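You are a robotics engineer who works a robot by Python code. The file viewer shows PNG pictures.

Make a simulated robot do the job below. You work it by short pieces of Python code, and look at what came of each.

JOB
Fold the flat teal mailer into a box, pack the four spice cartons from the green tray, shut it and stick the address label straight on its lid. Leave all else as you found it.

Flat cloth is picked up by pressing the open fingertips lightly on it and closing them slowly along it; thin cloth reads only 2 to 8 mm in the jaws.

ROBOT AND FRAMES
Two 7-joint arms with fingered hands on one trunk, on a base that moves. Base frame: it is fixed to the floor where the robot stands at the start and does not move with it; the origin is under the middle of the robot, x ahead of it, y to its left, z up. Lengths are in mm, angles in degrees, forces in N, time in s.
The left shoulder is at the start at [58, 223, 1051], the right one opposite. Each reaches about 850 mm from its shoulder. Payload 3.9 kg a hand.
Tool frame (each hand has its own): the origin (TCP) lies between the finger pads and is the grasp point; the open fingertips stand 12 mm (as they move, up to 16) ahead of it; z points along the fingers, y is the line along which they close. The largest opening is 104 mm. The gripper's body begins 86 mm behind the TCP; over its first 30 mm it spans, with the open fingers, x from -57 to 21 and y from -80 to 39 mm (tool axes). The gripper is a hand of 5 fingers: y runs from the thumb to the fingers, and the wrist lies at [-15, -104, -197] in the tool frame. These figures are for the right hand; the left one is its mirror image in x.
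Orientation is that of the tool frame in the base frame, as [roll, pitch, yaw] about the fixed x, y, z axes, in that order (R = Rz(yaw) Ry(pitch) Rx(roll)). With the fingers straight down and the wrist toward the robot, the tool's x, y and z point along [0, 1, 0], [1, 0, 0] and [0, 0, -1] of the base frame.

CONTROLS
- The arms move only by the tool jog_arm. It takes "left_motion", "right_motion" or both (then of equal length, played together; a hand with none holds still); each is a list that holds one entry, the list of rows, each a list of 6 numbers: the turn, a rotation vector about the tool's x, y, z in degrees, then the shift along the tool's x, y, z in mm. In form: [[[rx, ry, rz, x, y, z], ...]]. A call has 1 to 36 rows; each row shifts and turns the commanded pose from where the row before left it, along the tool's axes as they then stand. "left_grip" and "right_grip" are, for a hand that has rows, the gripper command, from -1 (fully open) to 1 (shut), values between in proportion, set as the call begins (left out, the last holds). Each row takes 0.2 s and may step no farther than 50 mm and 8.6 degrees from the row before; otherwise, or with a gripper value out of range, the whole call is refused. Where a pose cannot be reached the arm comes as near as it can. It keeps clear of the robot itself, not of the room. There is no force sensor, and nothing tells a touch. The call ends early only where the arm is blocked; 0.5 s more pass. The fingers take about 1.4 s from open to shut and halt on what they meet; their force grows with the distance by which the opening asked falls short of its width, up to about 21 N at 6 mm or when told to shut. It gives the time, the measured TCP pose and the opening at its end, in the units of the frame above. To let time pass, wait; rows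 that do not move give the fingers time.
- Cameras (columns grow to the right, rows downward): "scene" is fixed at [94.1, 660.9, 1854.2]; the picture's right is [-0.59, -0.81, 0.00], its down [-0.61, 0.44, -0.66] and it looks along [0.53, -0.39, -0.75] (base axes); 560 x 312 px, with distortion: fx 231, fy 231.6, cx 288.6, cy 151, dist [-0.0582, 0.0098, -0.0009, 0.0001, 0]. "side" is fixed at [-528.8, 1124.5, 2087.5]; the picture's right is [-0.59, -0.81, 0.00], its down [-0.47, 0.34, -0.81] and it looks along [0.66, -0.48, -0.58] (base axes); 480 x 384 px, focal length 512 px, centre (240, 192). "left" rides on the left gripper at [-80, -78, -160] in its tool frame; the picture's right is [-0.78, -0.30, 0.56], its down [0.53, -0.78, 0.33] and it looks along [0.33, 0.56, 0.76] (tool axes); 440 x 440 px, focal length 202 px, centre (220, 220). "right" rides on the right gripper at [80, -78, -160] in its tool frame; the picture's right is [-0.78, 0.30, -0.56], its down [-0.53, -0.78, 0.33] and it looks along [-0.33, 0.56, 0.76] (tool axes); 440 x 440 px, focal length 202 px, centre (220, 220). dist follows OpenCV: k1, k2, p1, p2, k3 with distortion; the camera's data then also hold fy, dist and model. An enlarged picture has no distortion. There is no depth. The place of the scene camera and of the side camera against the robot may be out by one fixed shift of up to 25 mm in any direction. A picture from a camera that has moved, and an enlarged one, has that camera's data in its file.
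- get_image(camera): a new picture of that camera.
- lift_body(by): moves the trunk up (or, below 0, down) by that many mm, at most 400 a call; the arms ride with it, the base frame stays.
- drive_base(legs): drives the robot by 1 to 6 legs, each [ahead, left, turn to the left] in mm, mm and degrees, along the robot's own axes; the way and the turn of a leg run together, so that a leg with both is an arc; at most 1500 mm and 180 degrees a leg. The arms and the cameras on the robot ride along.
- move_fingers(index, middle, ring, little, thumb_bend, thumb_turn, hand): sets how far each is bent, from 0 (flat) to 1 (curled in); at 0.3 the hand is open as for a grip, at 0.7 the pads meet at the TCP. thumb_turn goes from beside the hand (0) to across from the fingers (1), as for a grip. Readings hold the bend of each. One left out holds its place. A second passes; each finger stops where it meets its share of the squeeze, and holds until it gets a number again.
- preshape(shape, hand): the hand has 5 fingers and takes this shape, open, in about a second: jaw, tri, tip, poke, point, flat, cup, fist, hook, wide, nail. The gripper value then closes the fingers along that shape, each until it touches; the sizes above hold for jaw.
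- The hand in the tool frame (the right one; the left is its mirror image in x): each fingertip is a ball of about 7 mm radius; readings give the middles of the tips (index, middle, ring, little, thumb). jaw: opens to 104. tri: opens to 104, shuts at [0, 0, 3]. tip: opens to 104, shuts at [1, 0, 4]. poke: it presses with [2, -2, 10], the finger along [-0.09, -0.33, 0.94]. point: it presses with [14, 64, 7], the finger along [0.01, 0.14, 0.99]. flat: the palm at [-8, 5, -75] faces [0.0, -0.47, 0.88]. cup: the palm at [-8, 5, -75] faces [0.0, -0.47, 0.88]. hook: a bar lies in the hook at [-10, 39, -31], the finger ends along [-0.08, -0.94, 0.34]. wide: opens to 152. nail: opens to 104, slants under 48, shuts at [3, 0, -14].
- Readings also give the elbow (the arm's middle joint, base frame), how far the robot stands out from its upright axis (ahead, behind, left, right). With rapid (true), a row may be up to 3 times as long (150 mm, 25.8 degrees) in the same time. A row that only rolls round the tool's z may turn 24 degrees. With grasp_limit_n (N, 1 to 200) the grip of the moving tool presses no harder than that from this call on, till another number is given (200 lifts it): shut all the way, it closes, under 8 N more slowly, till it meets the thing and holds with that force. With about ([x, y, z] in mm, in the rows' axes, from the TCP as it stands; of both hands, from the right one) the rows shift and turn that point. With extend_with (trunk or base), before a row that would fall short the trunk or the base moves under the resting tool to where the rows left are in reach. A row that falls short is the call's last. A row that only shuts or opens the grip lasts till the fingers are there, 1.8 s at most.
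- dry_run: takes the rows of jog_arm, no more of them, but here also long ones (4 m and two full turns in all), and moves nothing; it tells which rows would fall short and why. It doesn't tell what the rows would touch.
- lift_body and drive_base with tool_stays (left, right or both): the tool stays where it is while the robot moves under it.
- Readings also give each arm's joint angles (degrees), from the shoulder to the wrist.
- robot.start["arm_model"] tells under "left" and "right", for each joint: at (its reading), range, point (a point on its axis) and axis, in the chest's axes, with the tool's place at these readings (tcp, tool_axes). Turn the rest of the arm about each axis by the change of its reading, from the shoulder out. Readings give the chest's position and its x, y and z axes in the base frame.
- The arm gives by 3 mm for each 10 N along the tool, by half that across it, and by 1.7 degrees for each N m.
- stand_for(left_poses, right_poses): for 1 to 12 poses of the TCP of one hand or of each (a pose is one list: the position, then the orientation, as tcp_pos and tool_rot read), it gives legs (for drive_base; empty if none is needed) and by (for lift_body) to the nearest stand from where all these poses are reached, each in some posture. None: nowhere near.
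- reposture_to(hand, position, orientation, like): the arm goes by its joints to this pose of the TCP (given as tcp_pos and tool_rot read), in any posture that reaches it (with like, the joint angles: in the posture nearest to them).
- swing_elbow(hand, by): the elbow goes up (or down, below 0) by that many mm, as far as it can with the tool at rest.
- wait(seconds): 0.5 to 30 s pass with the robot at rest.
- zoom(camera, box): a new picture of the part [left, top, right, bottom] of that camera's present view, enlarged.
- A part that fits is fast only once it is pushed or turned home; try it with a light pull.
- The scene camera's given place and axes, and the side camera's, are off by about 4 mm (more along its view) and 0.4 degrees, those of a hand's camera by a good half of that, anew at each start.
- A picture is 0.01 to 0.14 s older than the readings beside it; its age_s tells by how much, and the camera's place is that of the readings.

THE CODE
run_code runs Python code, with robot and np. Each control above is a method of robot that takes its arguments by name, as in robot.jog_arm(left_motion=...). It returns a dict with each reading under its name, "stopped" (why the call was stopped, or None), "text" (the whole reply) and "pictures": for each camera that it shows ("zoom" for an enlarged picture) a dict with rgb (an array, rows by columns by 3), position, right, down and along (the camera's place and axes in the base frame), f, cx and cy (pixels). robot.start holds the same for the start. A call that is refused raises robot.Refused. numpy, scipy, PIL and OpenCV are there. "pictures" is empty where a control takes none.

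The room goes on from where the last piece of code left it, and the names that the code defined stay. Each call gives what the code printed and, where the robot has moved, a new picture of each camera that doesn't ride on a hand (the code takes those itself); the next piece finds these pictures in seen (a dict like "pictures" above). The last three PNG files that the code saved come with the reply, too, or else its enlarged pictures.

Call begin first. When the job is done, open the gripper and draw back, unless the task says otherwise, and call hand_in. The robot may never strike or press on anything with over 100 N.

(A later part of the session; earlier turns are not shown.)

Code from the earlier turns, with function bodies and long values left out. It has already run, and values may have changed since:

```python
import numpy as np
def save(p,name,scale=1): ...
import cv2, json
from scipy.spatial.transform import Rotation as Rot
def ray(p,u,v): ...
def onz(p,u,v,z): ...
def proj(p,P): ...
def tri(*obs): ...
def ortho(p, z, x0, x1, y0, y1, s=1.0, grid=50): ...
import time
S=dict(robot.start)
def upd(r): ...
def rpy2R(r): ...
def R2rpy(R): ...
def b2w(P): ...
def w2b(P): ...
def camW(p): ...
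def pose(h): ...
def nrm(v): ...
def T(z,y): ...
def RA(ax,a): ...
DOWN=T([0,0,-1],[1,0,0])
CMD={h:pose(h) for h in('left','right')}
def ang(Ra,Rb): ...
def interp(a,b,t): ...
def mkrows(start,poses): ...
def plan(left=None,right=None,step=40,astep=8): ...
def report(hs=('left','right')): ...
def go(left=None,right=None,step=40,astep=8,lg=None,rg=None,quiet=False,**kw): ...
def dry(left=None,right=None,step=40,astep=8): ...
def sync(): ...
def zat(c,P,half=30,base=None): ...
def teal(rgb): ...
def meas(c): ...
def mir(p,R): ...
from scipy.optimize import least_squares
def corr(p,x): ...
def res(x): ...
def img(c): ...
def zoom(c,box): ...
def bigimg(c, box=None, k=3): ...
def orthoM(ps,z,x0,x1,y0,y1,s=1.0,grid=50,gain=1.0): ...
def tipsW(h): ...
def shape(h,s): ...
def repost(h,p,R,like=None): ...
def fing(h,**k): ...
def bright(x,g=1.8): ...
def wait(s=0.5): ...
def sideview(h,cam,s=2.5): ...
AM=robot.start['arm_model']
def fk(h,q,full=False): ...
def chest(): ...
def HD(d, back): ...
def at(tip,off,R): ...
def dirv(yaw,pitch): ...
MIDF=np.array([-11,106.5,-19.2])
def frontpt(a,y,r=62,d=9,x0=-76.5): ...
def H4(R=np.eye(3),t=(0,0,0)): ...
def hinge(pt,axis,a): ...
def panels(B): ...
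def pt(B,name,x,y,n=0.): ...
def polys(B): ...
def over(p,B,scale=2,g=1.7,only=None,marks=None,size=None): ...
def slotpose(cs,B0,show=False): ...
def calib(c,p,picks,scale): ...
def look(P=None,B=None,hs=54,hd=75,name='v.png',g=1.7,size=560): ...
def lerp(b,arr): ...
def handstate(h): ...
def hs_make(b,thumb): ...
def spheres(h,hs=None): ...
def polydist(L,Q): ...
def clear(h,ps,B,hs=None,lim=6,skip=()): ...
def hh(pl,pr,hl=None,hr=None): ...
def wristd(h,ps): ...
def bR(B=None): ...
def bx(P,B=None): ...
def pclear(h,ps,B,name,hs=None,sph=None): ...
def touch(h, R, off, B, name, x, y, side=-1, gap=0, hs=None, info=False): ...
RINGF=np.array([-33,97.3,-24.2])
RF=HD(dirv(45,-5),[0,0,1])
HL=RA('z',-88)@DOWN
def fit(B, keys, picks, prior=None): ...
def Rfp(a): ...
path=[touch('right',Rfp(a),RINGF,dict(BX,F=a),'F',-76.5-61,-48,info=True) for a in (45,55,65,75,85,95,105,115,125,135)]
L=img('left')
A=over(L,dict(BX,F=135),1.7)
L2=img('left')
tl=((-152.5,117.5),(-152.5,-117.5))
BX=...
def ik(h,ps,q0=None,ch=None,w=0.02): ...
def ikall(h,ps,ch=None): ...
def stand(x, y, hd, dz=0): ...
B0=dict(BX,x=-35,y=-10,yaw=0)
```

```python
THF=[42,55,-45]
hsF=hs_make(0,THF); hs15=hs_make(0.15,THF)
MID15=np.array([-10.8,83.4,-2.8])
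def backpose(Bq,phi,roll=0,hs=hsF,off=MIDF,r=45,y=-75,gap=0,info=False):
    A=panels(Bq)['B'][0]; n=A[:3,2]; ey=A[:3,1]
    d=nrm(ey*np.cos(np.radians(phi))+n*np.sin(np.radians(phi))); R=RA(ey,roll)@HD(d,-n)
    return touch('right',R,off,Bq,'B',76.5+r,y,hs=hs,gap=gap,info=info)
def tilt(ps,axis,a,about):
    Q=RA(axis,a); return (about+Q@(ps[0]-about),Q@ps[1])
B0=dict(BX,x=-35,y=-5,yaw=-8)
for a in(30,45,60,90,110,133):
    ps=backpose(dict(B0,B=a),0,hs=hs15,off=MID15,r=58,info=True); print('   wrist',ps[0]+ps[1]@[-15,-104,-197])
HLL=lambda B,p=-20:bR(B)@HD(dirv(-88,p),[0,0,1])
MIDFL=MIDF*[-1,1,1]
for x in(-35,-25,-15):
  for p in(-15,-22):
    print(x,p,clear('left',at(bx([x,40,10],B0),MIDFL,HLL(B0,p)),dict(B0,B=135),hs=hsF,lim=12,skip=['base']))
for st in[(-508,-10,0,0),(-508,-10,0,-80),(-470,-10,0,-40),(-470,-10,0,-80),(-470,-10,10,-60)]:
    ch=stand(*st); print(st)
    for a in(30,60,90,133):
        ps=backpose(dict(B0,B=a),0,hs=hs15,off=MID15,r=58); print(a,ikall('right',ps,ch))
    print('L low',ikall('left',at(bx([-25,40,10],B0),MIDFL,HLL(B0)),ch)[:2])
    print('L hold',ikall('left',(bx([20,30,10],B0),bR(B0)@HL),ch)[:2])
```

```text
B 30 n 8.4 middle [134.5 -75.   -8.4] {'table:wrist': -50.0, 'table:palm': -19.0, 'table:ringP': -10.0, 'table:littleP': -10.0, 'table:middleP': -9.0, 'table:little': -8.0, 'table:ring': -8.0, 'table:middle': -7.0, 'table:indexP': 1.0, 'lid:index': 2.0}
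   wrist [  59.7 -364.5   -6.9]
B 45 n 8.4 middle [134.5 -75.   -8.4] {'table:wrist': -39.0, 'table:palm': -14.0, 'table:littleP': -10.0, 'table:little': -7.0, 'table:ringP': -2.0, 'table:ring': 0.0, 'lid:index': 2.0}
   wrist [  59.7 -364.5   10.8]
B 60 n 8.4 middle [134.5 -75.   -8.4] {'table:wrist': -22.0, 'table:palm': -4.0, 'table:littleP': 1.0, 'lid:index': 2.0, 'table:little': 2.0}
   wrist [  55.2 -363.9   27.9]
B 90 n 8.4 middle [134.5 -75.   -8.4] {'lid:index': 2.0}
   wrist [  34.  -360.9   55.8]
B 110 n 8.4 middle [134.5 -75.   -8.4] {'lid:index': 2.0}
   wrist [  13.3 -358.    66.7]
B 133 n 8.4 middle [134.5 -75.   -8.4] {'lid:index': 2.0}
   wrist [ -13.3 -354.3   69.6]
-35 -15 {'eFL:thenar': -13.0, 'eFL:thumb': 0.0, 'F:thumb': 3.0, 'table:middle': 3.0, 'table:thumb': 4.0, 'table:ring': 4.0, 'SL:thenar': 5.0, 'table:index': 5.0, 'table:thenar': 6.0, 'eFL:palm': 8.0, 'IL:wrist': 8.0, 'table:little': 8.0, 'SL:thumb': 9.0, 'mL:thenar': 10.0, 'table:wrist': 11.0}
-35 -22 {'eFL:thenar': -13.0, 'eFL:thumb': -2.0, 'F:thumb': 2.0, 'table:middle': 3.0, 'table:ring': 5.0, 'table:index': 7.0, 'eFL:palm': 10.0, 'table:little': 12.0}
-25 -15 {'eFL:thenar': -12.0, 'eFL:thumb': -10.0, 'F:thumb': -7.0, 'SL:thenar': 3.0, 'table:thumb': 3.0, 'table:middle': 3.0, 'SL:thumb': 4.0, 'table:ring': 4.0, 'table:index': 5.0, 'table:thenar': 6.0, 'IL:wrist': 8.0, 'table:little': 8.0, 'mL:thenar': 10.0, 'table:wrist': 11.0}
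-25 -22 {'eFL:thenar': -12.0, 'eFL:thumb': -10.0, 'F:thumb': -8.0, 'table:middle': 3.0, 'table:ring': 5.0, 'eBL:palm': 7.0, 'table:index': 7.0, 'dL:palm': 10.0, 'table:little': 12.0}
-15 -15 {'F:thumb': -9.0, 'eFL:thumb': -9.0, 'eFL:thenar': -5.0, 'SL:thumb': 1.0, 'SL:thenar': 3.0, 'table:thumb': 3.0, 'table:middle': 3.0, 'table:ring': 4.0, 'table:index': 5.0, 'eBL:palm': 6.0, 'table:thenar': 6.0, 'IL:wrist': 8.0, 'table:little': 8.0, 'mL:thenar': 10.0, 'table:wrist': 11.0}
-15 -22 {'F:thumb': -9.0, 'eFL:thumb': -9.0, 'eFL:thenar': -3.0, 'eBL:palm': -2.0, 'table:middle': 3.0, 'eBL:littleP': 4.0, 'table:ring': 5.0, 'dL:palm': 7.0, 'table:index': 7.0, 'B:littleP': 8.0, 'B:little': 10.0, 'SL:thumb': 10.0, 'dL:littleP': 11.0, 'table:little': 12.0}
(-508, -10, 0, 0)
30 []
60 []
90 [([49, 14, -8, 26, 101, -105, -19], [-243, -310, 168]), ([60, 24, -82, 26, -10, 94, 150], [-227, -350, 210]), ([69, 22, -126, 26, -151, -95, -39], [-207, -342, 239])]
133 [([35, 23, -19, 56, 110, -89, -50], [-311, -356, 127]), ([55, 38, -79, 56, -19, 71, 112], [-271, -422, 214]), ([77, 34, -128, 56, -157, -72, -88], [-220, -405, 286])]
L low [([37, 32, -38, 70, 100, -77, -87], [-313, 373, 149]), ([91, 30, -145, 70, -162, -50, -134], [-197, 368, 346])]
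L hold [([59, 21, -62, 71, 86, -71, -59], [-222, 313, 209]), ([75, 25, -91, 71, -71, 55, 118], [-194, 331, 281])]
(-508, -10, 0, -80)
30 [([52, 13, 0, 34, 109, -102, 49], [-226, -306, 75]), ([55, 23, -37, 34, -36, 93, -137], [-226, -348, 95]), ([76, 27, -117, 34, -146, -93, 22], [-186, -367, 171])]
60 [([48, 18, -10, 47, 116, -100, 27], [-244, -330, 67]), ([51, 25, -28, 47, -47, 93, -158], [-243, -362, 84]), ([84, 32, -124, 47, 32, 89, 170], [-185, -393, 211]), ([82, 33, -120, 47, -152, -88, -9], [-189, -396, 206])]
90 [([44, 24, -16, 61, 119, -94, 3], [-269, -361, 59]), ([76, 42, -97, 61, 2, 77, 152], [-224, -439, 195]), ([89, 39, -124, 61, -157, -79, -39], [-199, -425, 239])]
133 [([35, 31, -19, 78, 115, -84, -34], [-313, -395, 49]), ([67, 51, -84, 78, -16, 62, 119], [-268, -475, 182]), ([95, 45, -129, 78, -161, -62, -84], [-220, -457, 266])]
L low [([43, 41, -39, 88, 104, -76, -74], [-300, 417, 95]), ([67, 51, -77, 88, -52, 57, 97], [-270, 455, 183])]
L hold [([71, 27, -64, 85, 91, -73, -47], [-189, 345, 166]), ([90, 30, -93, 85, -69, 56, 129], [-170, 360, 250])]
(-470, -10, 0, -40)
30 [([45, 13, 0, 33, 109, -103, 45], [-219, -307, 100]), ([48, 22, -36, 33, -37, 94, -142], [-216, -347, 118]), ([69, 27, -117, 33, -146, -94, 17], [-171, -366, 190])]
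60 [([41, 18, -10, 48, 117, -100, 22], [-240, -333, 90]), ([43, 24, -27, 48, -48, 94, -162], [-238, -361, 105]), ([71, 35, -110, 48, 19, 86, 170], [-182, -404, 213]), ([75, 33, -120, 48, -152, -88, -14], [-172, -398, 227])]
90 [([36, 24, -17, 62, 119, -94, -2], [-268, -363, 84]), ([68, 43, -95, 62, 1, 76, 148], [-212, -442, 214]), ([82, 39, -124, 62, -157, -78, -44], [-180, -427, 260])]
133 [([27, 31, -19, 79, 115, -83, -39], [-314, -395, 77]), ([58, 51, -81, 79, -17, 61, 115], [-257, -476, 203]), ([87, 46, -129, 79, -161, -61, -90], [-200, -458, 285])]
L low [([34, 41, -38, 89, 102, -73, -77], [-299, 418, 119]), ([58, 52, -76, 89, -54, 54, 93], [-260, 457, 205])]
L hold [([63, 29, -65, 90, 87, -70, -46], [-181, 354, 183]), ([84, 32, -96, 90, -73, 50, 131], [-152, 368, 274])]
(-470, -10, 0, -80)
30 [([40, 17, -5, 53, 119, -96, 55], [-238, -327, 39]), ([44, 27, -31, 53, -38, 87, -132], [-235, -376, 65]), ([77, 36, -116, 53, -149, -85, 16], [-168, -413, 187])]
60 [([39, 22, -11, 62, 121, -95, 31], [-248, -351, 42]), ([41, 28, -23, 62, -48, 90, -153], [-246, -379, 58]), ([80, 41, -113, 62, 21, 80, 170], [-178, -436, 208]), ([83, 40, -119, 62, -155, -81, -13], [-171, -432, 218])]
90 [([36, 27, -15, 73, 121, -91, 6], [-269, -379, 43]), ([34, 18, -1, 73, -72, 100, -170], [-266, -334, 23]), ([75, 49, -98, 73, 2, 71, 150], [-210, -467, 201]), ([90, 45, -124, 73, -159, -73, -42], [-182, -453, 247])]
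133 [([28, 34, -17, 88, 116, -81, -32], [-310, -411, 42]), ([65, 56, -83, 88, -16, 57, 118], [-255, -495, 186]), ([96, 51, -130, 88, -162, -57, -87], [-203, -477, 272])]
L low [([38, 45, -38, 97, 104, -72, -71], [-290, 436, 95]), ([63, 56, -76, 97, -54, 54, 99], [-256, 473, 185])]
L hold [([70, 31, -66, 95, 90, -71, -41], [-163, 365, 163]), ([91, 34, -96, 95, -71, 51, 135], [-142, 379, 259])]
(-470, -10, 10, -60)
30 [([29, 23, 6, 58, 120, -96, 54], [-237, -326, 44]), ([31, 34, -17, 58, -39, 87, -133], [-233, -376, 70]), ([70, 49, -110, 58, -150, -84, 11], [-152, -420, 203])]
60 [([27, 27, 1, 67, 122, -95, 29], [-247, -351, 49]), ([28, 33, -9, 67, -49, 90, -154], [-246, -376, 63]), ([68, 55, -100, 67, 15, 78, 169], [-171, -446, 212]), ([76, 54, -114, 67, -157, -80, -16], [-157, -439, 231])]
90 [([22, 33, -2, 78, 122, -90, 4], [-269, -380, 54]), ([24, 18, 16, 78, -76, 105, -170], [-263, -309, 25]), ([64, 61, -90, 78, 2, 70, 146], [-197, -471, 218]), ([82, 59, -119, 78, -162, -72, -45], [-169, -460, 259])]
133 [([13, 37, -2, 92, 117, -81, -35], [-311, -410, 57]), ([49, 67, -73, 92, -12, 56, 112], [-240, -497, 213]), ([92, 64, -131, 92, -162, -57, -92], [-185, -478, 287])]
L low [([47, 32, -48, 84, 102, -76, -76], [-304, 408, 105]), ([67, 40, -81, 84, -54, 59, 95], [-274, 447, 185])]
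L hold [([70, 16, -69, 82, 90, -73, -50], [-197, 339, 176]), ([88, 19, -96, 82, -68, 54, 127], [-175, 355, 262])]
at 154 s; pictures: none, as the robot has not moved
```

```python
THO=[100,-20,-78]
def pageR(Bq,rho,tau,psi=0,s=-1):
    # s=-1: right hand at the right edge. rho 0 = palm up, 90 = palm toward the robot
    R=T([0,1,0],[0,0,-1]); R=RA('y',-rho)@RA('x',tau)@R
    return bR(Bq)@RA('z',psi)@R
B0=dict(BX,x=-35,y=0,yaw=-8)
ch=stand(-470,-10,0,-60)
q=None
for a,rho,tau,psi,b in[(8,0,25,-15,0.15),(20,5,22,-15,0.15),(30,15,15,-10,0.3),(45,30,10,-10,0.3),(60,50,5,-10,0.3),(75,65,0,-10,0.3),(90,80,0,-5,0.3),(110,85,0,0,0.3),(133,90,0,0,0.3),(133,90,0,0,0.5),(90,80,0,-5,0.5),(60,50,5,-10,0.5)]:
    Bq=dict(B0,B=a); hs=hs_make(b,THO); R=pageR(Bq,rho,tau,psi); off=hs['tips'][1]
    ps=at(pt(Bq,'lid',76.5+102,-108,-8.5),off,R)
    print(a,b,clear('right',ps,Bq,hs,lim=5),'\n     ',ikall('right',ps,ch)[:3])
hsW=hs_make(0.05,[2,-74,-5])
for x in(-30,-15,0):
  for yy in(95,110):
    R=bR(B0)@RA('x',-3)@RA('z',-90)@DOWN
    ps=at(bx([x,yy,10],B0),hsW['tips'][1]*[-1,1,1],R); print(x,yy,clear('left',ps,dict(B0,B=135,lid=12),hsW,lim=12,skip=['base']), ps[0]+ps[1]@[0,-74,-5])
print(ikall('left',ps,ch))
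```

```text
8 0.15 {'eBR:ringP': -9.0, 'eBR:little': -7.0, 'table:middleP': -6.0, 'table:middle': -6.0, 'eBR:ring': -5.0, 'dR:index': -5.0, 'dR:indexP': -5.0, 'lid:ring': -4.0, 'dR:ring': -4.0, 'B:ring': -3.0, 'table:ringP': -1.0, 'table:ring': -1.0, 'lid:middle': 0.0, 'eBR:littleP': -0.0, 'dR:middle': 0.0, 'B:little': 2.0, 'table:index': 2.0, 'table:indexP': 3.0, 'table:little': 4.0, 'eBR:middleP': 5.0} 
      [([34, 28, -13, 77, 103, -65, 106], [-278, -383, 64]), ([44, 43, -42, 77, -49, 48, -84], [-267, -447, 125]), ([93, 47, -127, 77, -144, -43, 44], [-193, -461, 286])]
20 0.15 {'dR:indexP': -8.0, 'lid:ring': -7.0, 'eBR:ring': -7.0, 'eBR:ringP': -7.0, 'dR:index': -7.0, 'dR:ring': -7.0, 'B:ring': -3.0, 'dR:middle': -2.0, 'eBR:little': -1.0, 'lid:middle': 0.0, 'B:little': 4.0} 
      [([35, 32, -17, 84, 101, -61, 110], [-281, -403, 75]), ([46, 47, -44, 84, -55, 44, -79], [-270, -462, 140]), ([100, 49, -130, 84, -144, -37, 40], [-200, -470, 313])]
30 0.3 {'eBR:little': -7.0, 'eBR:ringP': -5.0, 'eBR:littleP': -4.0, 'dR:indexP': -4.0, 'lid:ring': -3.0, 'dR:ring': -3.0, 'dR:index': -2.0, 'lid:middle': 0.0, 'eBR:ring': 0.0, 'dR:middle': 0.0, 'B:ring': 1.0, 'B:little': 1.0, 'lid:index': 4.0} 
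      [([37, 35, -22, 87, 97, -60, 105], [-275, -417, 90]), ([49, 48, -47, 86, -63, 45, -81], [-264, -466, 151])]
45 0.3 {'dR:indexP': -9.0, 'eBR:little': -7.0, 'dR:index': -6.0, 'lid:ring': -4.0, 'dR:ring': -4.0, 'eBR:ringP': -3.0, 'eBR:ring': -2.0, 'lid:middle': 0.0, 'dR:middle': 0.0, 'B:ring': 1.0, 'B:little': 2.0, 'eBR:littleP': 3.0, 'lid:index': 4.0} 
      [([34, 41, -24, 101, 86, -51, 108], [-298, -441, 96]), ([50, 55, -52, 101, -78, 32, -74], [-282, -492, 175])]
60 0.3 {'dR:indexP': -8.0, 'dR:index': -8.0, 'eBR:little': -7.0, 'dR:ring': -5.0, 'lid:ring': -3.0, 'dR:middle': -1.0, 'lid:middle': 0.0, 'eBR:ring': 0.0, 'eBR:ringP': -0.0, 'B:ring': 1.0, 'lid:index': 2.0, 'dR:middleP': 2.0, 'B:little': 3.0} 
      [([21, 33, -13, 116, 64, -51, 103], [-342, -410, 52]), ([33, 52, -36, 116, -116, 31, -62], [-323, -485, 132]), ([101, 60, -123, 116, 136, 12, 72], [-251, -511, 317])]
75 0.3 {'dR:index': -8.0, 'dR:ring': -7.0, 'dR:indexP': -5.0, 'dR:middle': -5.0, 'eBR:little': -4.0, 'lid:ring': -3.0, 'dR:middleP': -2.0, 'lid:middle': 0.0, 'B:ring': 1.0, 'lid:index': 2.0, 'eBR:ring': 3.0, 'eBR:ringP': 3.0, 'B:little': 4.0} 
      [([11, 25, -9, 126, 47, -48, 96], [-390, -371, 19]), ([12, 32, -14, 126, -135, 43, -77], [-384, -405, 38]), ([83, 64, -106, 126, 152, 28, 33], [-274, -520, 270])]
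90 0.3 {'dR:index': -8.0, 'dR:indexP': -7.0, 'dR:ring': -7.0, 'eBR:little': -6.0, 'lid:ring': -2.0, 'dR:middleP': -2.0, 'dR:middle': -2.0, 'lid:middle': 0.0, 'lid:index': 1.0, 'B:ring': 2.0, 'eBR:ring': 4.0, 'eBR:ringP': 5.0} 
      [([4, 34, -12, 126, 57, -28, 77], [-425, -415, 41]), ([4, 36, -14, 126, -125, 26, -100], [-422, -424, 48]), ([53, 67, -80, 126, 128, 23, 31], [-320, -527, 214])]
110 0.3 {'dR:indexP': -9.0, 'dR:ring': -8.0, 'lid:ring': -4.0, 'dR:index': -4.0, 'eBR:little': -1.0, 'lid:middle': 0.0, 'dR:middleP': 0.0, 'dR:middle': 0.0, 'B:ring': 3.0, 'eBR:ring': 5.0} 
      [([3, 51, -24, 127, 64, -8, 73], [-424, -484, 103]), ([3, 51, -23, 127, -114, 9, -109], [-426, -482, 100]), ([29, 67, -58, 127, 106, 14, 41], [-365, -528, 184])]
133 0.3 {'dR:indexP': -6.0, 'dR:ring': -6.0, 'lid:ring': -4.0, 'lid:middle': 0.0, 'dR:middleP': 0.0, 'dR:middle': 0.0, 'dR:index': 2.0, 'dR:ringP': 4.0} 
      [([-1, 55, -31, 128, 65, 6, 64], [-439, -498, 120]), ([0, 57, -33, 128, -109, -7, -121], [-435, -501, 125])]
133 0.5 {'dR:ring': -8.0, 'lid:ring': -4.0, 'lid:middle': 0.0, 'dR:middle': 0.0, 'eBR:ring': 1.0, 'eBR:ringP': 1.0, 'eBR:littleP': 1.0, 'eBR:little': 2.0, 'B:ring': 4.0} 
      [([7, 57, -37, 124, 68, 7, 65], [-411, -503, 128]), ([10, 59, -40, 124, -107, -9, -119], [-405, -507, 135])]
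90 0.5 {'eBR:littleP': -9.0, 'eBR:little': -8.0, 'lid:ring': -2.0, 'dR:ring': -2.0, 'lid:middle': 0.0, 'dR:middle': 0.0, 'B:little': 1.0, 'dR:indexP': 1.0, 'B:ring': 2.0, 'lid:index': 3.0, 'dR:index': 3.0, 'eBR:ring': 4.0, 'eBR:ringP': 5.0} 
      [([8, 36, -15, 121, 61, -25, 76], [-402, -424, 49]), ([10, 40, -18, 121, -122, 22, -100], [-397, -438, 60]), ([55, 65, -80, 121, 124, 20, 37], [-310, -523, 212])]
60 0.5 {'eBR:littleP': -9.0, 'eBR:little': -7.0, 'B:little': -2.0, 'lid:ring': -2.0, 'dR:ring': -2.0, 'eBR:ringP': -1.0, 'lid:middle': 0.0, 'dR:middle': 0.0, 'B:ring': 2.0, 'lid:index': 3.0, 'dR:index': 3.0, 'eBR:ring': 4.0, 'dR:indexP': 5.0} 
      [([23, 34, -16, 110, 67, -47, 99], [-333, -412, 57]), ([38, 53, -44, 110, -111, 25, -66], [-309, -488, 145]), ([94, 59, -116, 110, 128, 9, 78], [-246, -507, 296])]
-30 95 {'table:thumb': -8.0, 'dL:palm': -6.0, 'IL:thumb': -6.0, 'dL:ringP': -1.0, 'dL:middleP': 3.0, 'table:middle': 3.0, 'dL:littleP': 6.0, 'dL:little': 8.0, 'table:ring': 8.0, 'eBL:little': 9.0, 'eBL:littleP': 9.0, 'table:index': 9.0} [-38.4 270.2  -7.8]
-30 110 {'table:thumb': -8.0, 'IL:thumb': -6.0, 'dL:palm': 3.0, 'table:middle': 3.0, 'SL:ring': 5.0, 'SL:middle': 5.0, 'SL:index': 6.0, 'dL:middleP': 7.0, 'dL:ringP': 8.0, 'table:ring': 8.0, 'eBL:littleP': 9.0, 'table:index': 9.0, 'eBL:little': 10.0} [-36.3 285.1  -7.8]
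-15 95 {'table:thumb': -8.0, 'eBL:littleP': -6.0, 'IL:thumb': -6.0, 'eBL:little': -5.0, 'dL:palm': -4.0, 'dL:middleP': -2.0, 'dL:ringP': -0.0, 'table:middle': 3.0, 'dL:indexP': 6.0, 'table:ring': 8.0, 'B:little': 9.0, 'table:index': 9.0, 'dL:ring': 10.0, 'eBL:ringP': 11.0, 'dL:little': 11.0, 'dL:littleP': 11.0} [-23.5 268.1  -7.8]
-15 110 {'table:thumb': -8.0, 'IL:thumb': -6.0, 'eBL:little': -5.0, 'eBL:littleP': -5.0, 'table:middle': 3.0, 'dL:palm': 5.0, 'SL:ring': 5.0, 'SL:middle': 5.0, 'dL:middleP': 6.0, 'SL:index': 6.0, 'dL:ringP': 8.0, 'table:ring': 8.0, 'dL:indexP': 9.0, 'table:index': 9.0, 'eBL:ringP': 12.0, 'dL:ring': 12.0} [-21.4 283.   -7.8]
0 95 {'eBL:little': -8.0, 'table:thumb': -8.0, 'IL:thumb': -6.0, 'eBL:littleP': -5.0, 'eBL:ringP': -4.0, 'dL:palm': -3.0, 'dL:middleP': -2.0, 'B:little': -1.0, 'eBL:ring': 0.0, 'dL:indexP': -0.0, 'dL:ringP': 3.0, 'table:middle': 3.0, 'B:ring': 6.0, 'B:ringP': 6.0, 'dL:ring': 7.0, 'table:ring': 8.0, 'table:index': 9.0} [ -8.7 266.   -7.8]
0 110 {'eBL:little': -8.0, 'table:thumb': -8.0, 'eBL:littleP': -5.0, 'eBL:ringP': -3.0, 'IL:thumb': -3.0, 'eBL:ring': 0.0, 'table:middle': 3.0, 'SL:ring': 5.0, 'SL:middle': 5.0, 'dL:middleP': 6.0, 'SL:index': 6.0, 'table:ring': 8.0, 'dL:palm': 9.0, 'dL:indexP': 9.0, 'table:index': 9.0, 'dL:ringP': 11.0, 'dL:ring': 12.0} [ -6.6 280.9  -7.8]
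[([55, 51, -52, 90, 102, -78, -71], [-257, 455, 177]), ([73, 56, -79, 90, -65, 66, 105], [-243, 471, 237]), ([112, -16, 139, 90, 84, 85, 16], [-117, 133, 384])]
at 154 s; pictures: none, as the robot has not moved
```

```python
shape('left','jaw')
HL0=RA('z',-90)@DOWN
hp=[15,10]
go(left=[(bx([*hp,140]),bR()@HL0),(bx([*hp,25]),bR()@HL0)])
go(left=(bx([*hp,9.5]),bR()@HL0),step=6)
B1=dict(BX,x=-33,y=0,yaw=-8)
go(left=(bx([*hp,9.5],B1),bR(B1)@HL0),step=6,astep=2)
BX=B1
look(B=BX); save(over(img('left'),BX),'a.png')
```

```text
left at [29.2 -1.1 24.1] err [ 2.   0.5 -0.9] ang 0.1 w 98.7 J [60, 15, -59, 64, 81, -69, -52]
left at [28.9 -2.9 13.3] err [ 1.6 -1.3  3.8] ang 0.6 w 98.2 J [59, 15, -58, 63, 81, -68, -53]
left at [-14.1   5.3  12.7] err [ 2.6 -2.5  3.2] ang 1.1 w 98.1 J [56, 18, -59, 71, 84, -73, -60]
at 162 s; pictures: scene, side, v.png, a.png
```

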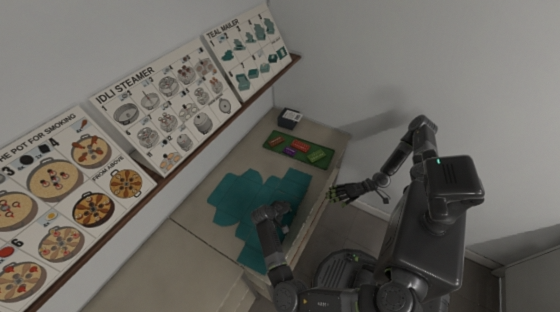

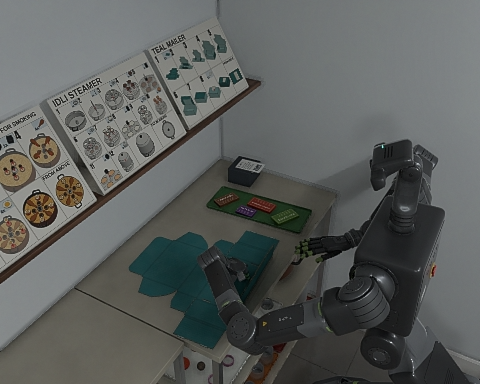

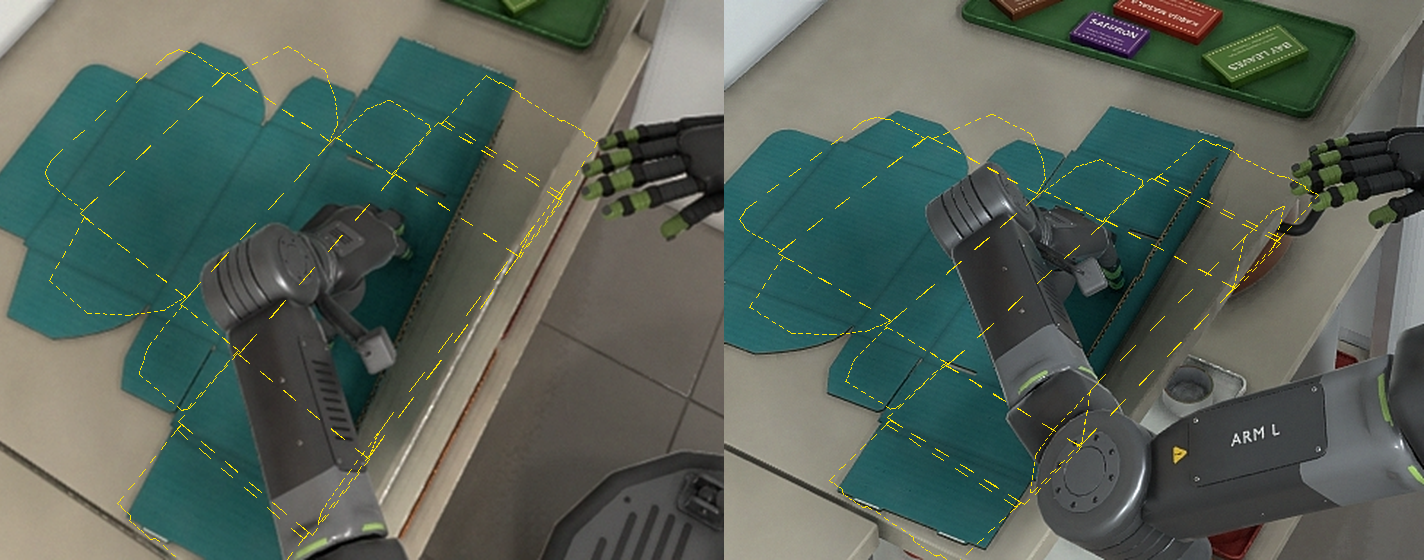

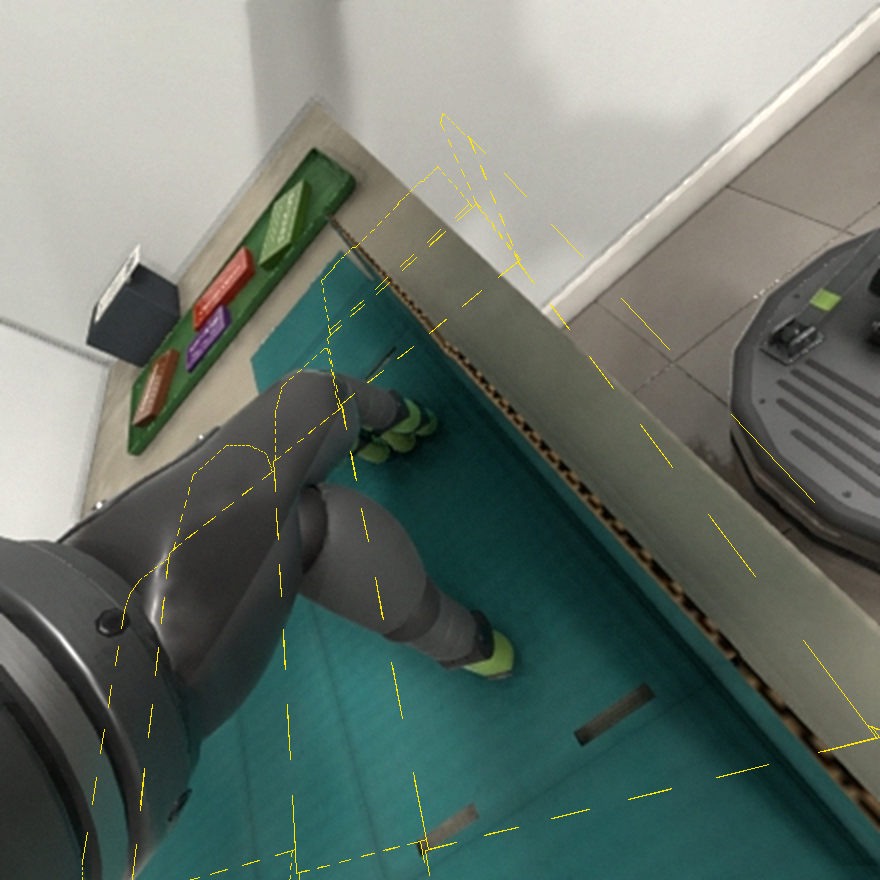

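```python
BX.update(x=12.9,y=-12.6,yaw=3.7)
go(left=([-10,10,130],None))
go(left=([-40,100,170],DOWN))
BX=slotpose(['left'],BX)
L=img('left'); save(over(L,BX),'a.png')
```

```text
left at [ -8.6  10.8 129.6] err [ 1.4  0.8 -0.4] ang 0.3 w 98.8 J [66, 20, -56, 77, 88, -82, -50]
left at [-38.6  99.3 170.7] err [ 1.4 -0.7  0.7] ang 0.3 w 98.8 J [60, 32, -55, 119, 36, -102, 62]
3 slots [ 16.6 -11.5   4.3] [-0.2  0.7 -0.2 -0.3  0.4 -0.5]
at 166 s; pictures: scene, side, a.png
```

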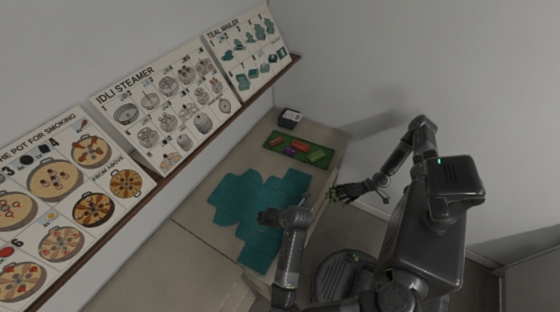

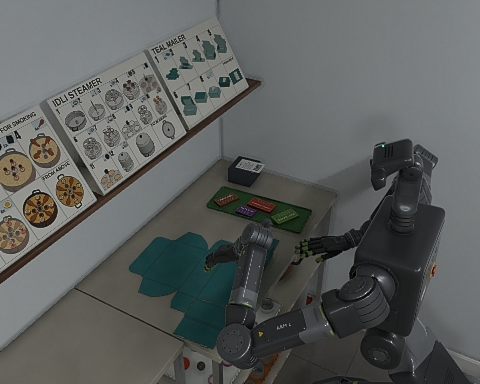

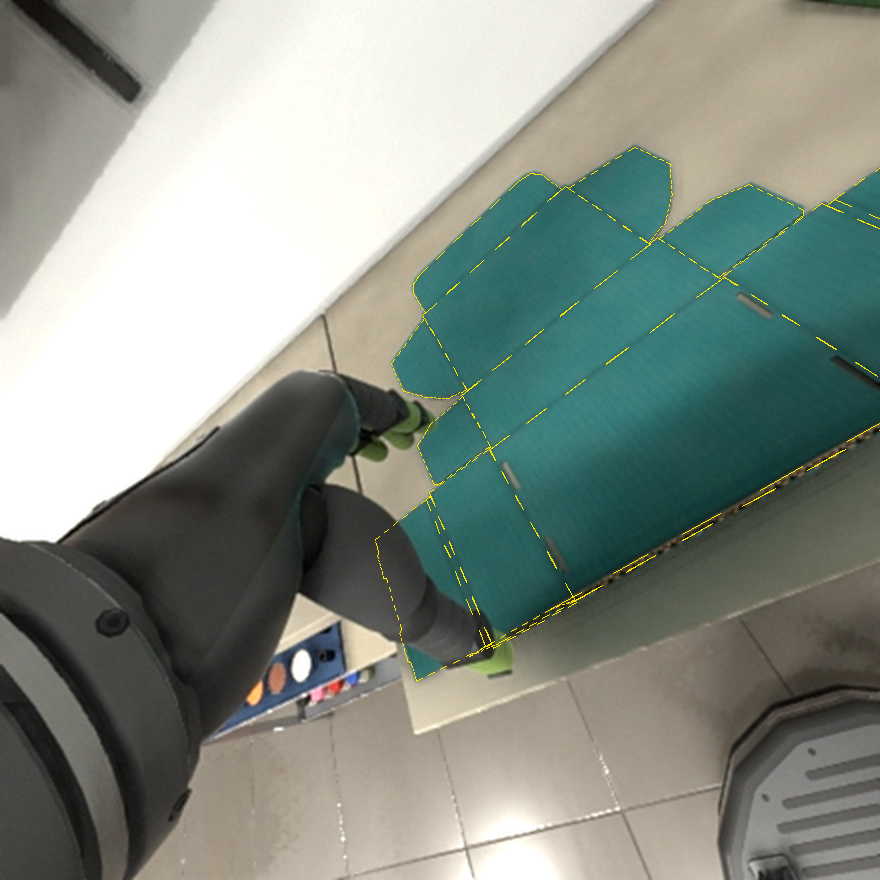

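```python
BX['F']=82
def wallgrip(B,y,r=52,name='F'):
    A=panels(B)[name][0]; R=T(A[:3,0],A[:3,2]); return (pt(B,name,-76.5-r,y),R)
g=wallgrip(BX,25); print(g[1])
up=(g[0]-g[1][:,2]*70,g[1])
print(dry(left=[up,g]))
go(left=up,lg=-0.2); go(left=g,step=20)
go(left=g,lg=1,grasp_limit_n=12); wait(0.5); report(['left']); print(S['left_fingertips'])
B1=dict(BX,x=-33,y=0,yaw=-8)
g1=wallgrip(B1,25)
go(left=[(g[0]+[0,0,6],g[1]),(g1[0]+[0,0,6],g1[1]),g1],step=8,astep=2)
BX=B1
look(B=BX); save(over(img('left'),BX),'a.png')
```

```text
[[-0.1  1.   0.1]
 [ 1.   0.1  0. ]
 [ 0.   0.1 -1. ]]
every row is in reach
left fingertips at the last pose, as now bent (base frame): [[515.0, 386.0, 839.0], [507.0, 401.0, 838.0], [499.0, 416.0, 842.0], [487.0, 426.0, 861.0], [409.0, 333.0, 824.0]]
left at [-76.2   5.2 123.3] err [ 2.3 -1.2  0.5] ang 0.4 w 61.9 J [57, 18, -70, 120, 14, -108, 77]
left at [-67.9   7.8  53. ] err [ 0.8  0.7 -0.5] ang 0.4 w 61.9 J [51, 20, -75, 114, 8, -98, 80]
left at [-68.    7.6  52.6] err [ 0.7  0.5 -0.9] ang 0.3 w 0.1 J [51, 20, -75, 114, 8, -98, 80]
left at [-68.    7.7  52.7] err [ 0.8  0.6 -0.8] ang 0.5 w 0.1 J [51, 20, -75, 114, 8, -98, 80]
[[-5.4, 3.3, 3.5], [11.1, 3.5, 3.6], [27.5, 3.2, 0.3], [43.3, 3.1, -11.9], [-0.1, -11.0, 3.0]]
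left at [-112.4   36.3   55.2] err [ 0.  -0.1  1.7] ang 0.1 w 0.1 J [50, 31, -77, 126, 10, -91, 74]
at 175 s; pictures: scene, side, v.png, a.png
```

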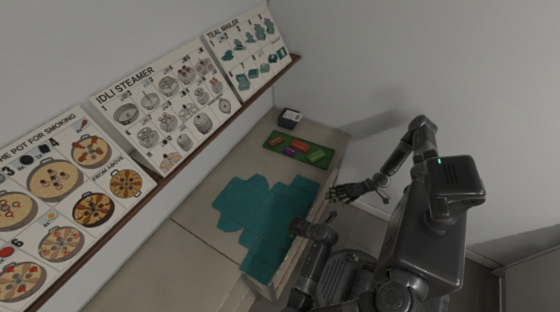

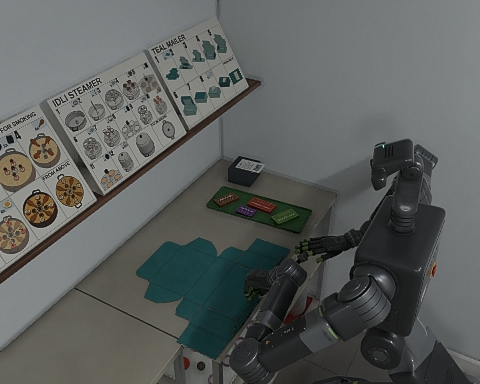

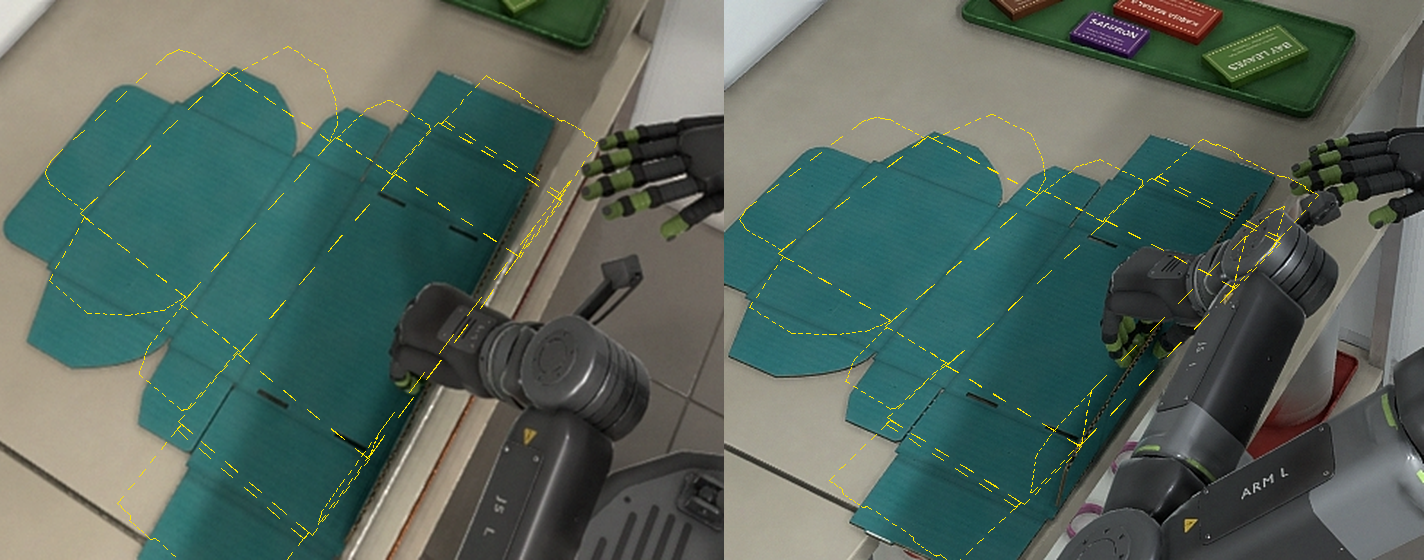

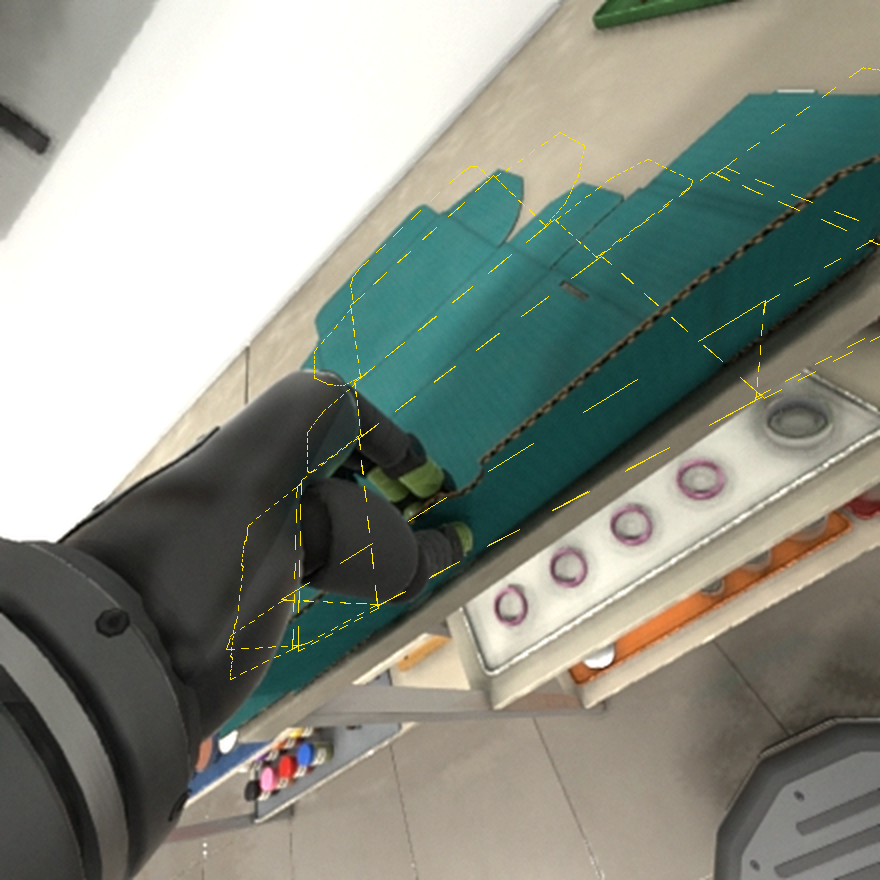

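```python
from scipy.spatial import cKDTree
def edgepts(p,nmax=500):
    g=cv2.GaussianBlur(p['rgb'],(0,0),0.8).astype(float); t=(g[...,1]-g[...,0])/(g[...,1]+g[...,0]+4); bl=(g[...,2]-g[...,0])/(g[...,2]+g[...,0]+4)
    m=((t>0.14)&(bl>0.10)).astype(np.uint8); m=cv2.morphologyEx(m,cv2.MORPH_OPEN,np.ones((2,2),np.uint8))
    lum=g.mean(-1)
    robotm=((lum<62)&(m==0)&(np.abs(g[...,0]-g[...,2])<9))|((g[...,1]>g[...,2]*1.35)&(g[...,1]>g[...,0]*1.08))
    robotm=cv2.morphologyEx(robotm.astype(np.uint8),cv2.MORPH_OPEN,np.ones((4,4),np.uint8)); robotm=cv2.dilate(robotm,np.ones((9,9),np.uint8))
    e=(m-cv2.erode(m,np.ones((3,3),np.uint8)))>0; e&=robotm==0; e[:3]=e[-3:]=False; e[:,:3]=e[:,-3:]=False
    v,u=np.nonzero(e); P=np.stack([u+0.5,v+0.5],1)
    if len(P)>nmax: P=P[np.random.RandomState(0).choice(len(P),nmax,replace=False)]
    return P
def segs(B):
    A=[];Bq=[]
    for k,Q in polys(B).items(): A.append(Q); Bq.append(np.roll(Q,-1,0))
    T0=panels(B)['base'][0]
    for sx in(-40.5,40.5):
        for sy in(-114.3,114.3):
            Q=(np.array([[sx-15.5,sy-2.3,1,1],[sx+15.5,sy-2.3,1,1],[sx+15.5,sy+2.3,1,1],[sx-15.5,sy+2.3,1,1]])@T0.T)[:,:3]; A.append(Q);Bq.append(np.roll(Q,-1,0))
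    return np.vstack(A),np.vstack(Bq)
def autofit(B,keys,pics,scales=(25,10,4,2),verbose=True):
    E=[edgepts(p) for p in pics]; B=dict(B); v0=np.array([B.get(k,0.) for k in keys],float); v=v0.copy()
    def dists(v):
        Bq=dict(B);Bq.update(zip(keys,v)); A,C=segs(Bq); o=[]
        for p,P in zip(pics,E):
            a,c=proj(p,A),proj(p,C); ok=(a[:,0]>-9e3)&(c[:,0]>-9e3); a,c=a[ok],c[ok]; d=c-a; t=np.clip(((P[:,None]-a)*d).sum(-1)/((d*d).sum(-1)+1e-9),0,1)
            o.append(np.linalg.norm(P[:,None]-a-t[...,None]*d,axis=-1).min(1))
        return np.concatenate(o)
    for sc in scales:
        v=least_squares(lambda x:np.r_[dists(x),(x-v0)*0.03],v,loss='cauchy',f_scale=sc,max_nfev=25,diff_step=None,x_scale=1.0).x
    d=dists(v); B.update(zip(keys,[round(float(x),1) for x in v]))
    if verbose: print({k:B[k] for k in keys},'median %.2f inl %.2f'%(np.median(d),(d<2).mean()))
    return B
def fixed(P=None,hs=54,hd=75):
    if P is None: P=(BX.get('x',0)+20,BX.get('y',0),50)
    return [zat('scene',P,hs),zat('side',P,hd)]
def show(pics,B,name='v.png',size=560,g=1.7,marks=None):
    o=[]
    for p in pics:
        A=over(p,B,g=g,size=size,marks=marks); w=A.shape[1]
        if w>1.5*size: A=A[:,int(w*0.14):int(w*0.86)]
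        o.append(A)
    save(np.hstack(o),name)
t0=time.time(); F=fixed(); L=img('left')
BX=autofit(dict(BX,y=25,yaw=3),['x','y','yaw','z','pitch','roll','F'],F+[L]); print(time.time()-t0)
show(F,BX); show([L],BX,'a.png',800)
```

```text
{'x': -30.9, 'y': 12.5, 'yaw': 1.3, 'z': -0.1, 'pitch': 0.2, 'roll': 0.3, 'F': 81.9} median 0.82 inl 0.86
10.281672477722168
at 175 s; pictures: v.png, a.png
```

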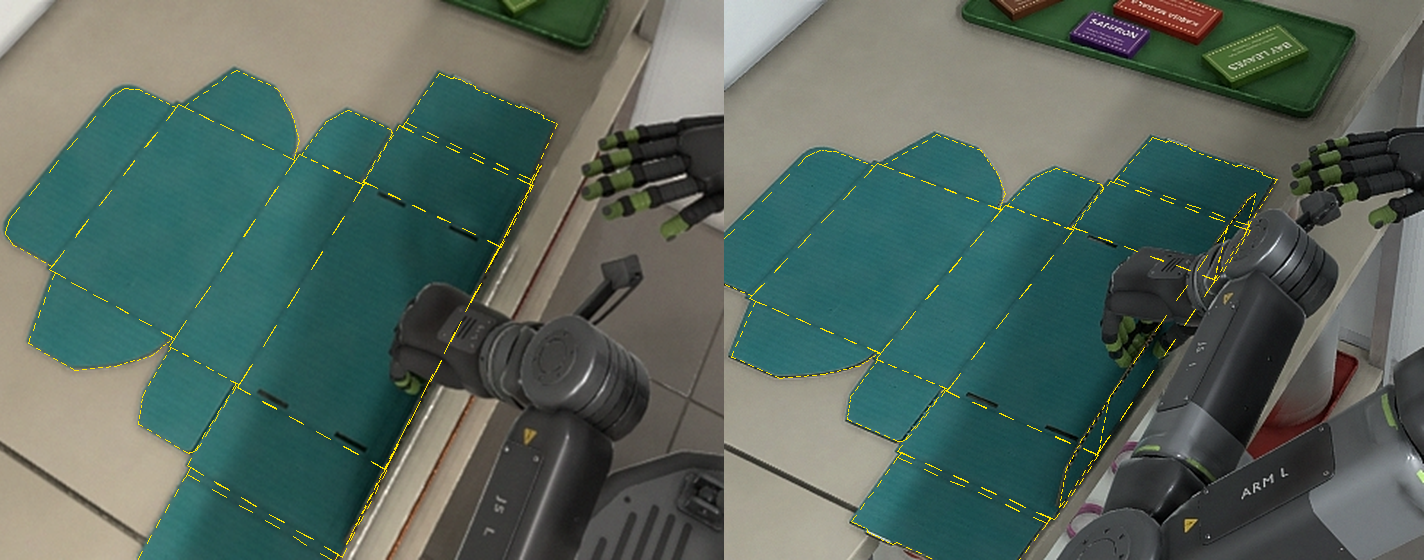

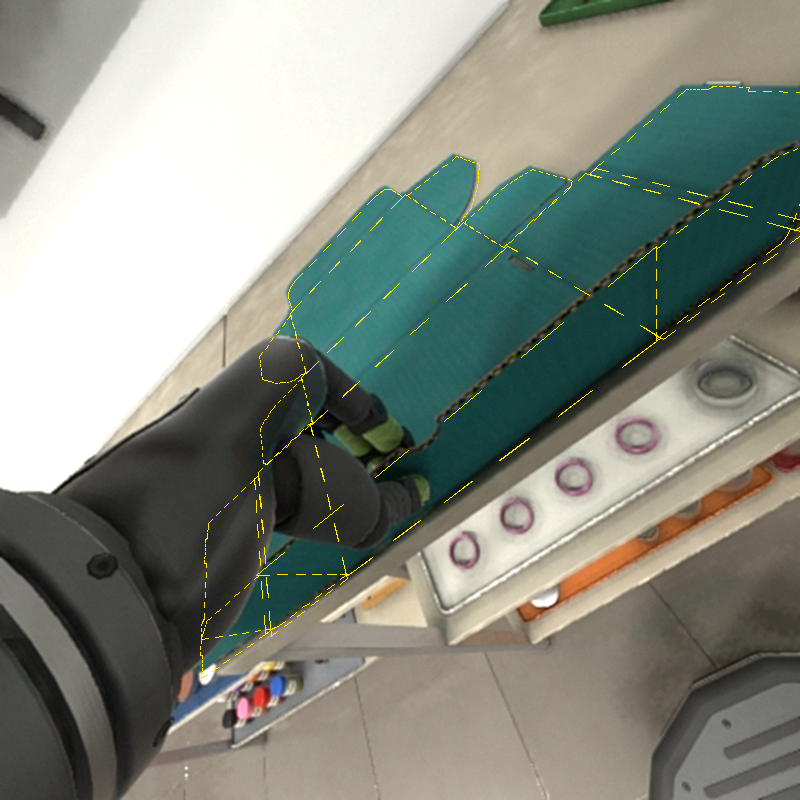

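```python
for k in('z','pitch','roll'): BX[k]=0
BL=dict(BX,pitch=13,z=84,x=BX['x']+9.6)
fing('right',index=0.2,middle=0.2,ring=0.2,little=0.2); wait(0.5); print(S['right_bend'],S['right_fingertips'])
hsR=handstate('right'); offR=hsR['tips'][1].copy()
def ins(y,z=27,psi=-12,tau=28,x=172): return at(bx([x,y,z]),offR,pageR(BX,0,tau,psi))
for y in(-230,-160,-95):
    print(y,clear('right',ins(y),BL,lim=14),ikall('right',ins(y))[:3])
def page(a,r=96,y=-95,info=False,gap=0):
    Bq=dict(BX,B=a); rho=np.interp(a,[20,45,90,135],[0,25,75,90]); tau=np.interp(a,[20,45,90,135],[28,32,35,35]); psi=np.interp(a,[20,60,90],[-12,-6,0])
    R=pageR(Bq,rho,tau,psi); n=40
    for _ in range(60):
        ps=at(pt(Bq,'lid',76.5+r,y,-n),offR,R); d=min(pclear('right',ps,Bq,k)[0] for k in('B','lid'))
        if d-gap<0.1: break
        n-=max(0.1,0.9*(d-gap))
    if info: print(a,'n %.1f'%n,clear('right',ps,Bq,lim=4),'\n      ',ikall('right',ps)[:2])
    return ps
for a in(22,35,50,70,90,110,133): page(a,info=True)
```

```text
[0.19, 0.2, 0.2, 0.22, 0.33, 0.11] [[7.9, 72.9, -4.2], [-11.1, 75.8, 0.5], [-28.5, 74.1, -4.8], [-48.7, 60.5, -22.5], [41.4, 55.7, -46.5]]
-230 {'table:middleP': 5.0, 'table:middle': 5.0, 'table:ringP': 9.0, 'table:ring': 10.0} []
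-160 {'table:middleP': 5.0, 'table:middle': 5.0, 'table:ringP': 9.0, 'table:ring': 10.0, 'dR:index': 11.0} []
-95 {'dR:thumb': -7.0, 'eBR:palm': 2.0, 'table:middleP': 5.0, 'table:middle': 5.0, 'lid:index': 8.0, 'eBR:littleP': 8.0, 'dR:index': 9.0, 'table:ringP': 9.0, 'dR:indexP': 10.0, 'IR:wrist': 10.0, 'table:ring': 10.0, 'eBR:ringP': 12.0, 'lid:middle': 13.0} []
22 n 25.4 {'eBR:littleP': -10.0, 'eBR:palm': -8.0, 'table:middleP': -8.0, 'table:middle': -8.0, 'table:ringP': -4.0, 'eBR:little': -3.0, 'eBR:ringP': -3.0, 'table:ring': -3.0, 'B:little': 0.0, 'table:indexP': 4.0} 
       []
35 n 25.0 {'eBR:littleP': -10.0, 'eBR:palm': -4.0, 'eBR:little': -2.0, 'eBR:ringP': -1.0, 'B:little': 0.0} 
       []
50 n 23.9 {'eBR:littleP': -10.0, 'eBR:little': -1.0, 'eBR:palm': -1.0, 'B:little': 0.0, 'eBR:ringP': 3.0} 
       []
70 n 20.4 {'eBR:littleP': -7.0, 'eBR:little': -1.0, 'B:little': 0.0, 'eBR:palm': 2.0} 
       [([49, 12, -5, 33, 100, -92, 27], [-239, -300, 179]), ([52, 20, -36, 33, -51, 84, -157], [-237, -333, 195])]
90 n 15.2 {'eBR:littleP': -3.0, 'eBR:little': -2.0, 'B:little': 0.0} 
       [([44, 16, -11, 42, 108, -94, 8], [-262, -316, 160]), ([43, 10, 4, 44, -86, 99, -170], [-262, -292, 152])]
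110 n 23.5 {'eBR:little': -2.0, 'eBR:littleP': -1.0, 'B:little': 0.0} 
       [([37, 19, -13, 53, 112, -91, 5], [-292, -333, 139]), ([66, 37, -97, 53, 6, 73, 156], [-242, -412, 259])]
133 n 31.7 {'eBR:little': -2.0, 'B:little': 0.0, 'eBR:littleP': 0.0} 
       [([31, 21, -13, 62, 115, -88, -2], [-324, -346, 122]), ([63, 42, -95, 62, 4, 69, 146], [-263, -434, 254])]
at 177 s; pictures: scene, side
```

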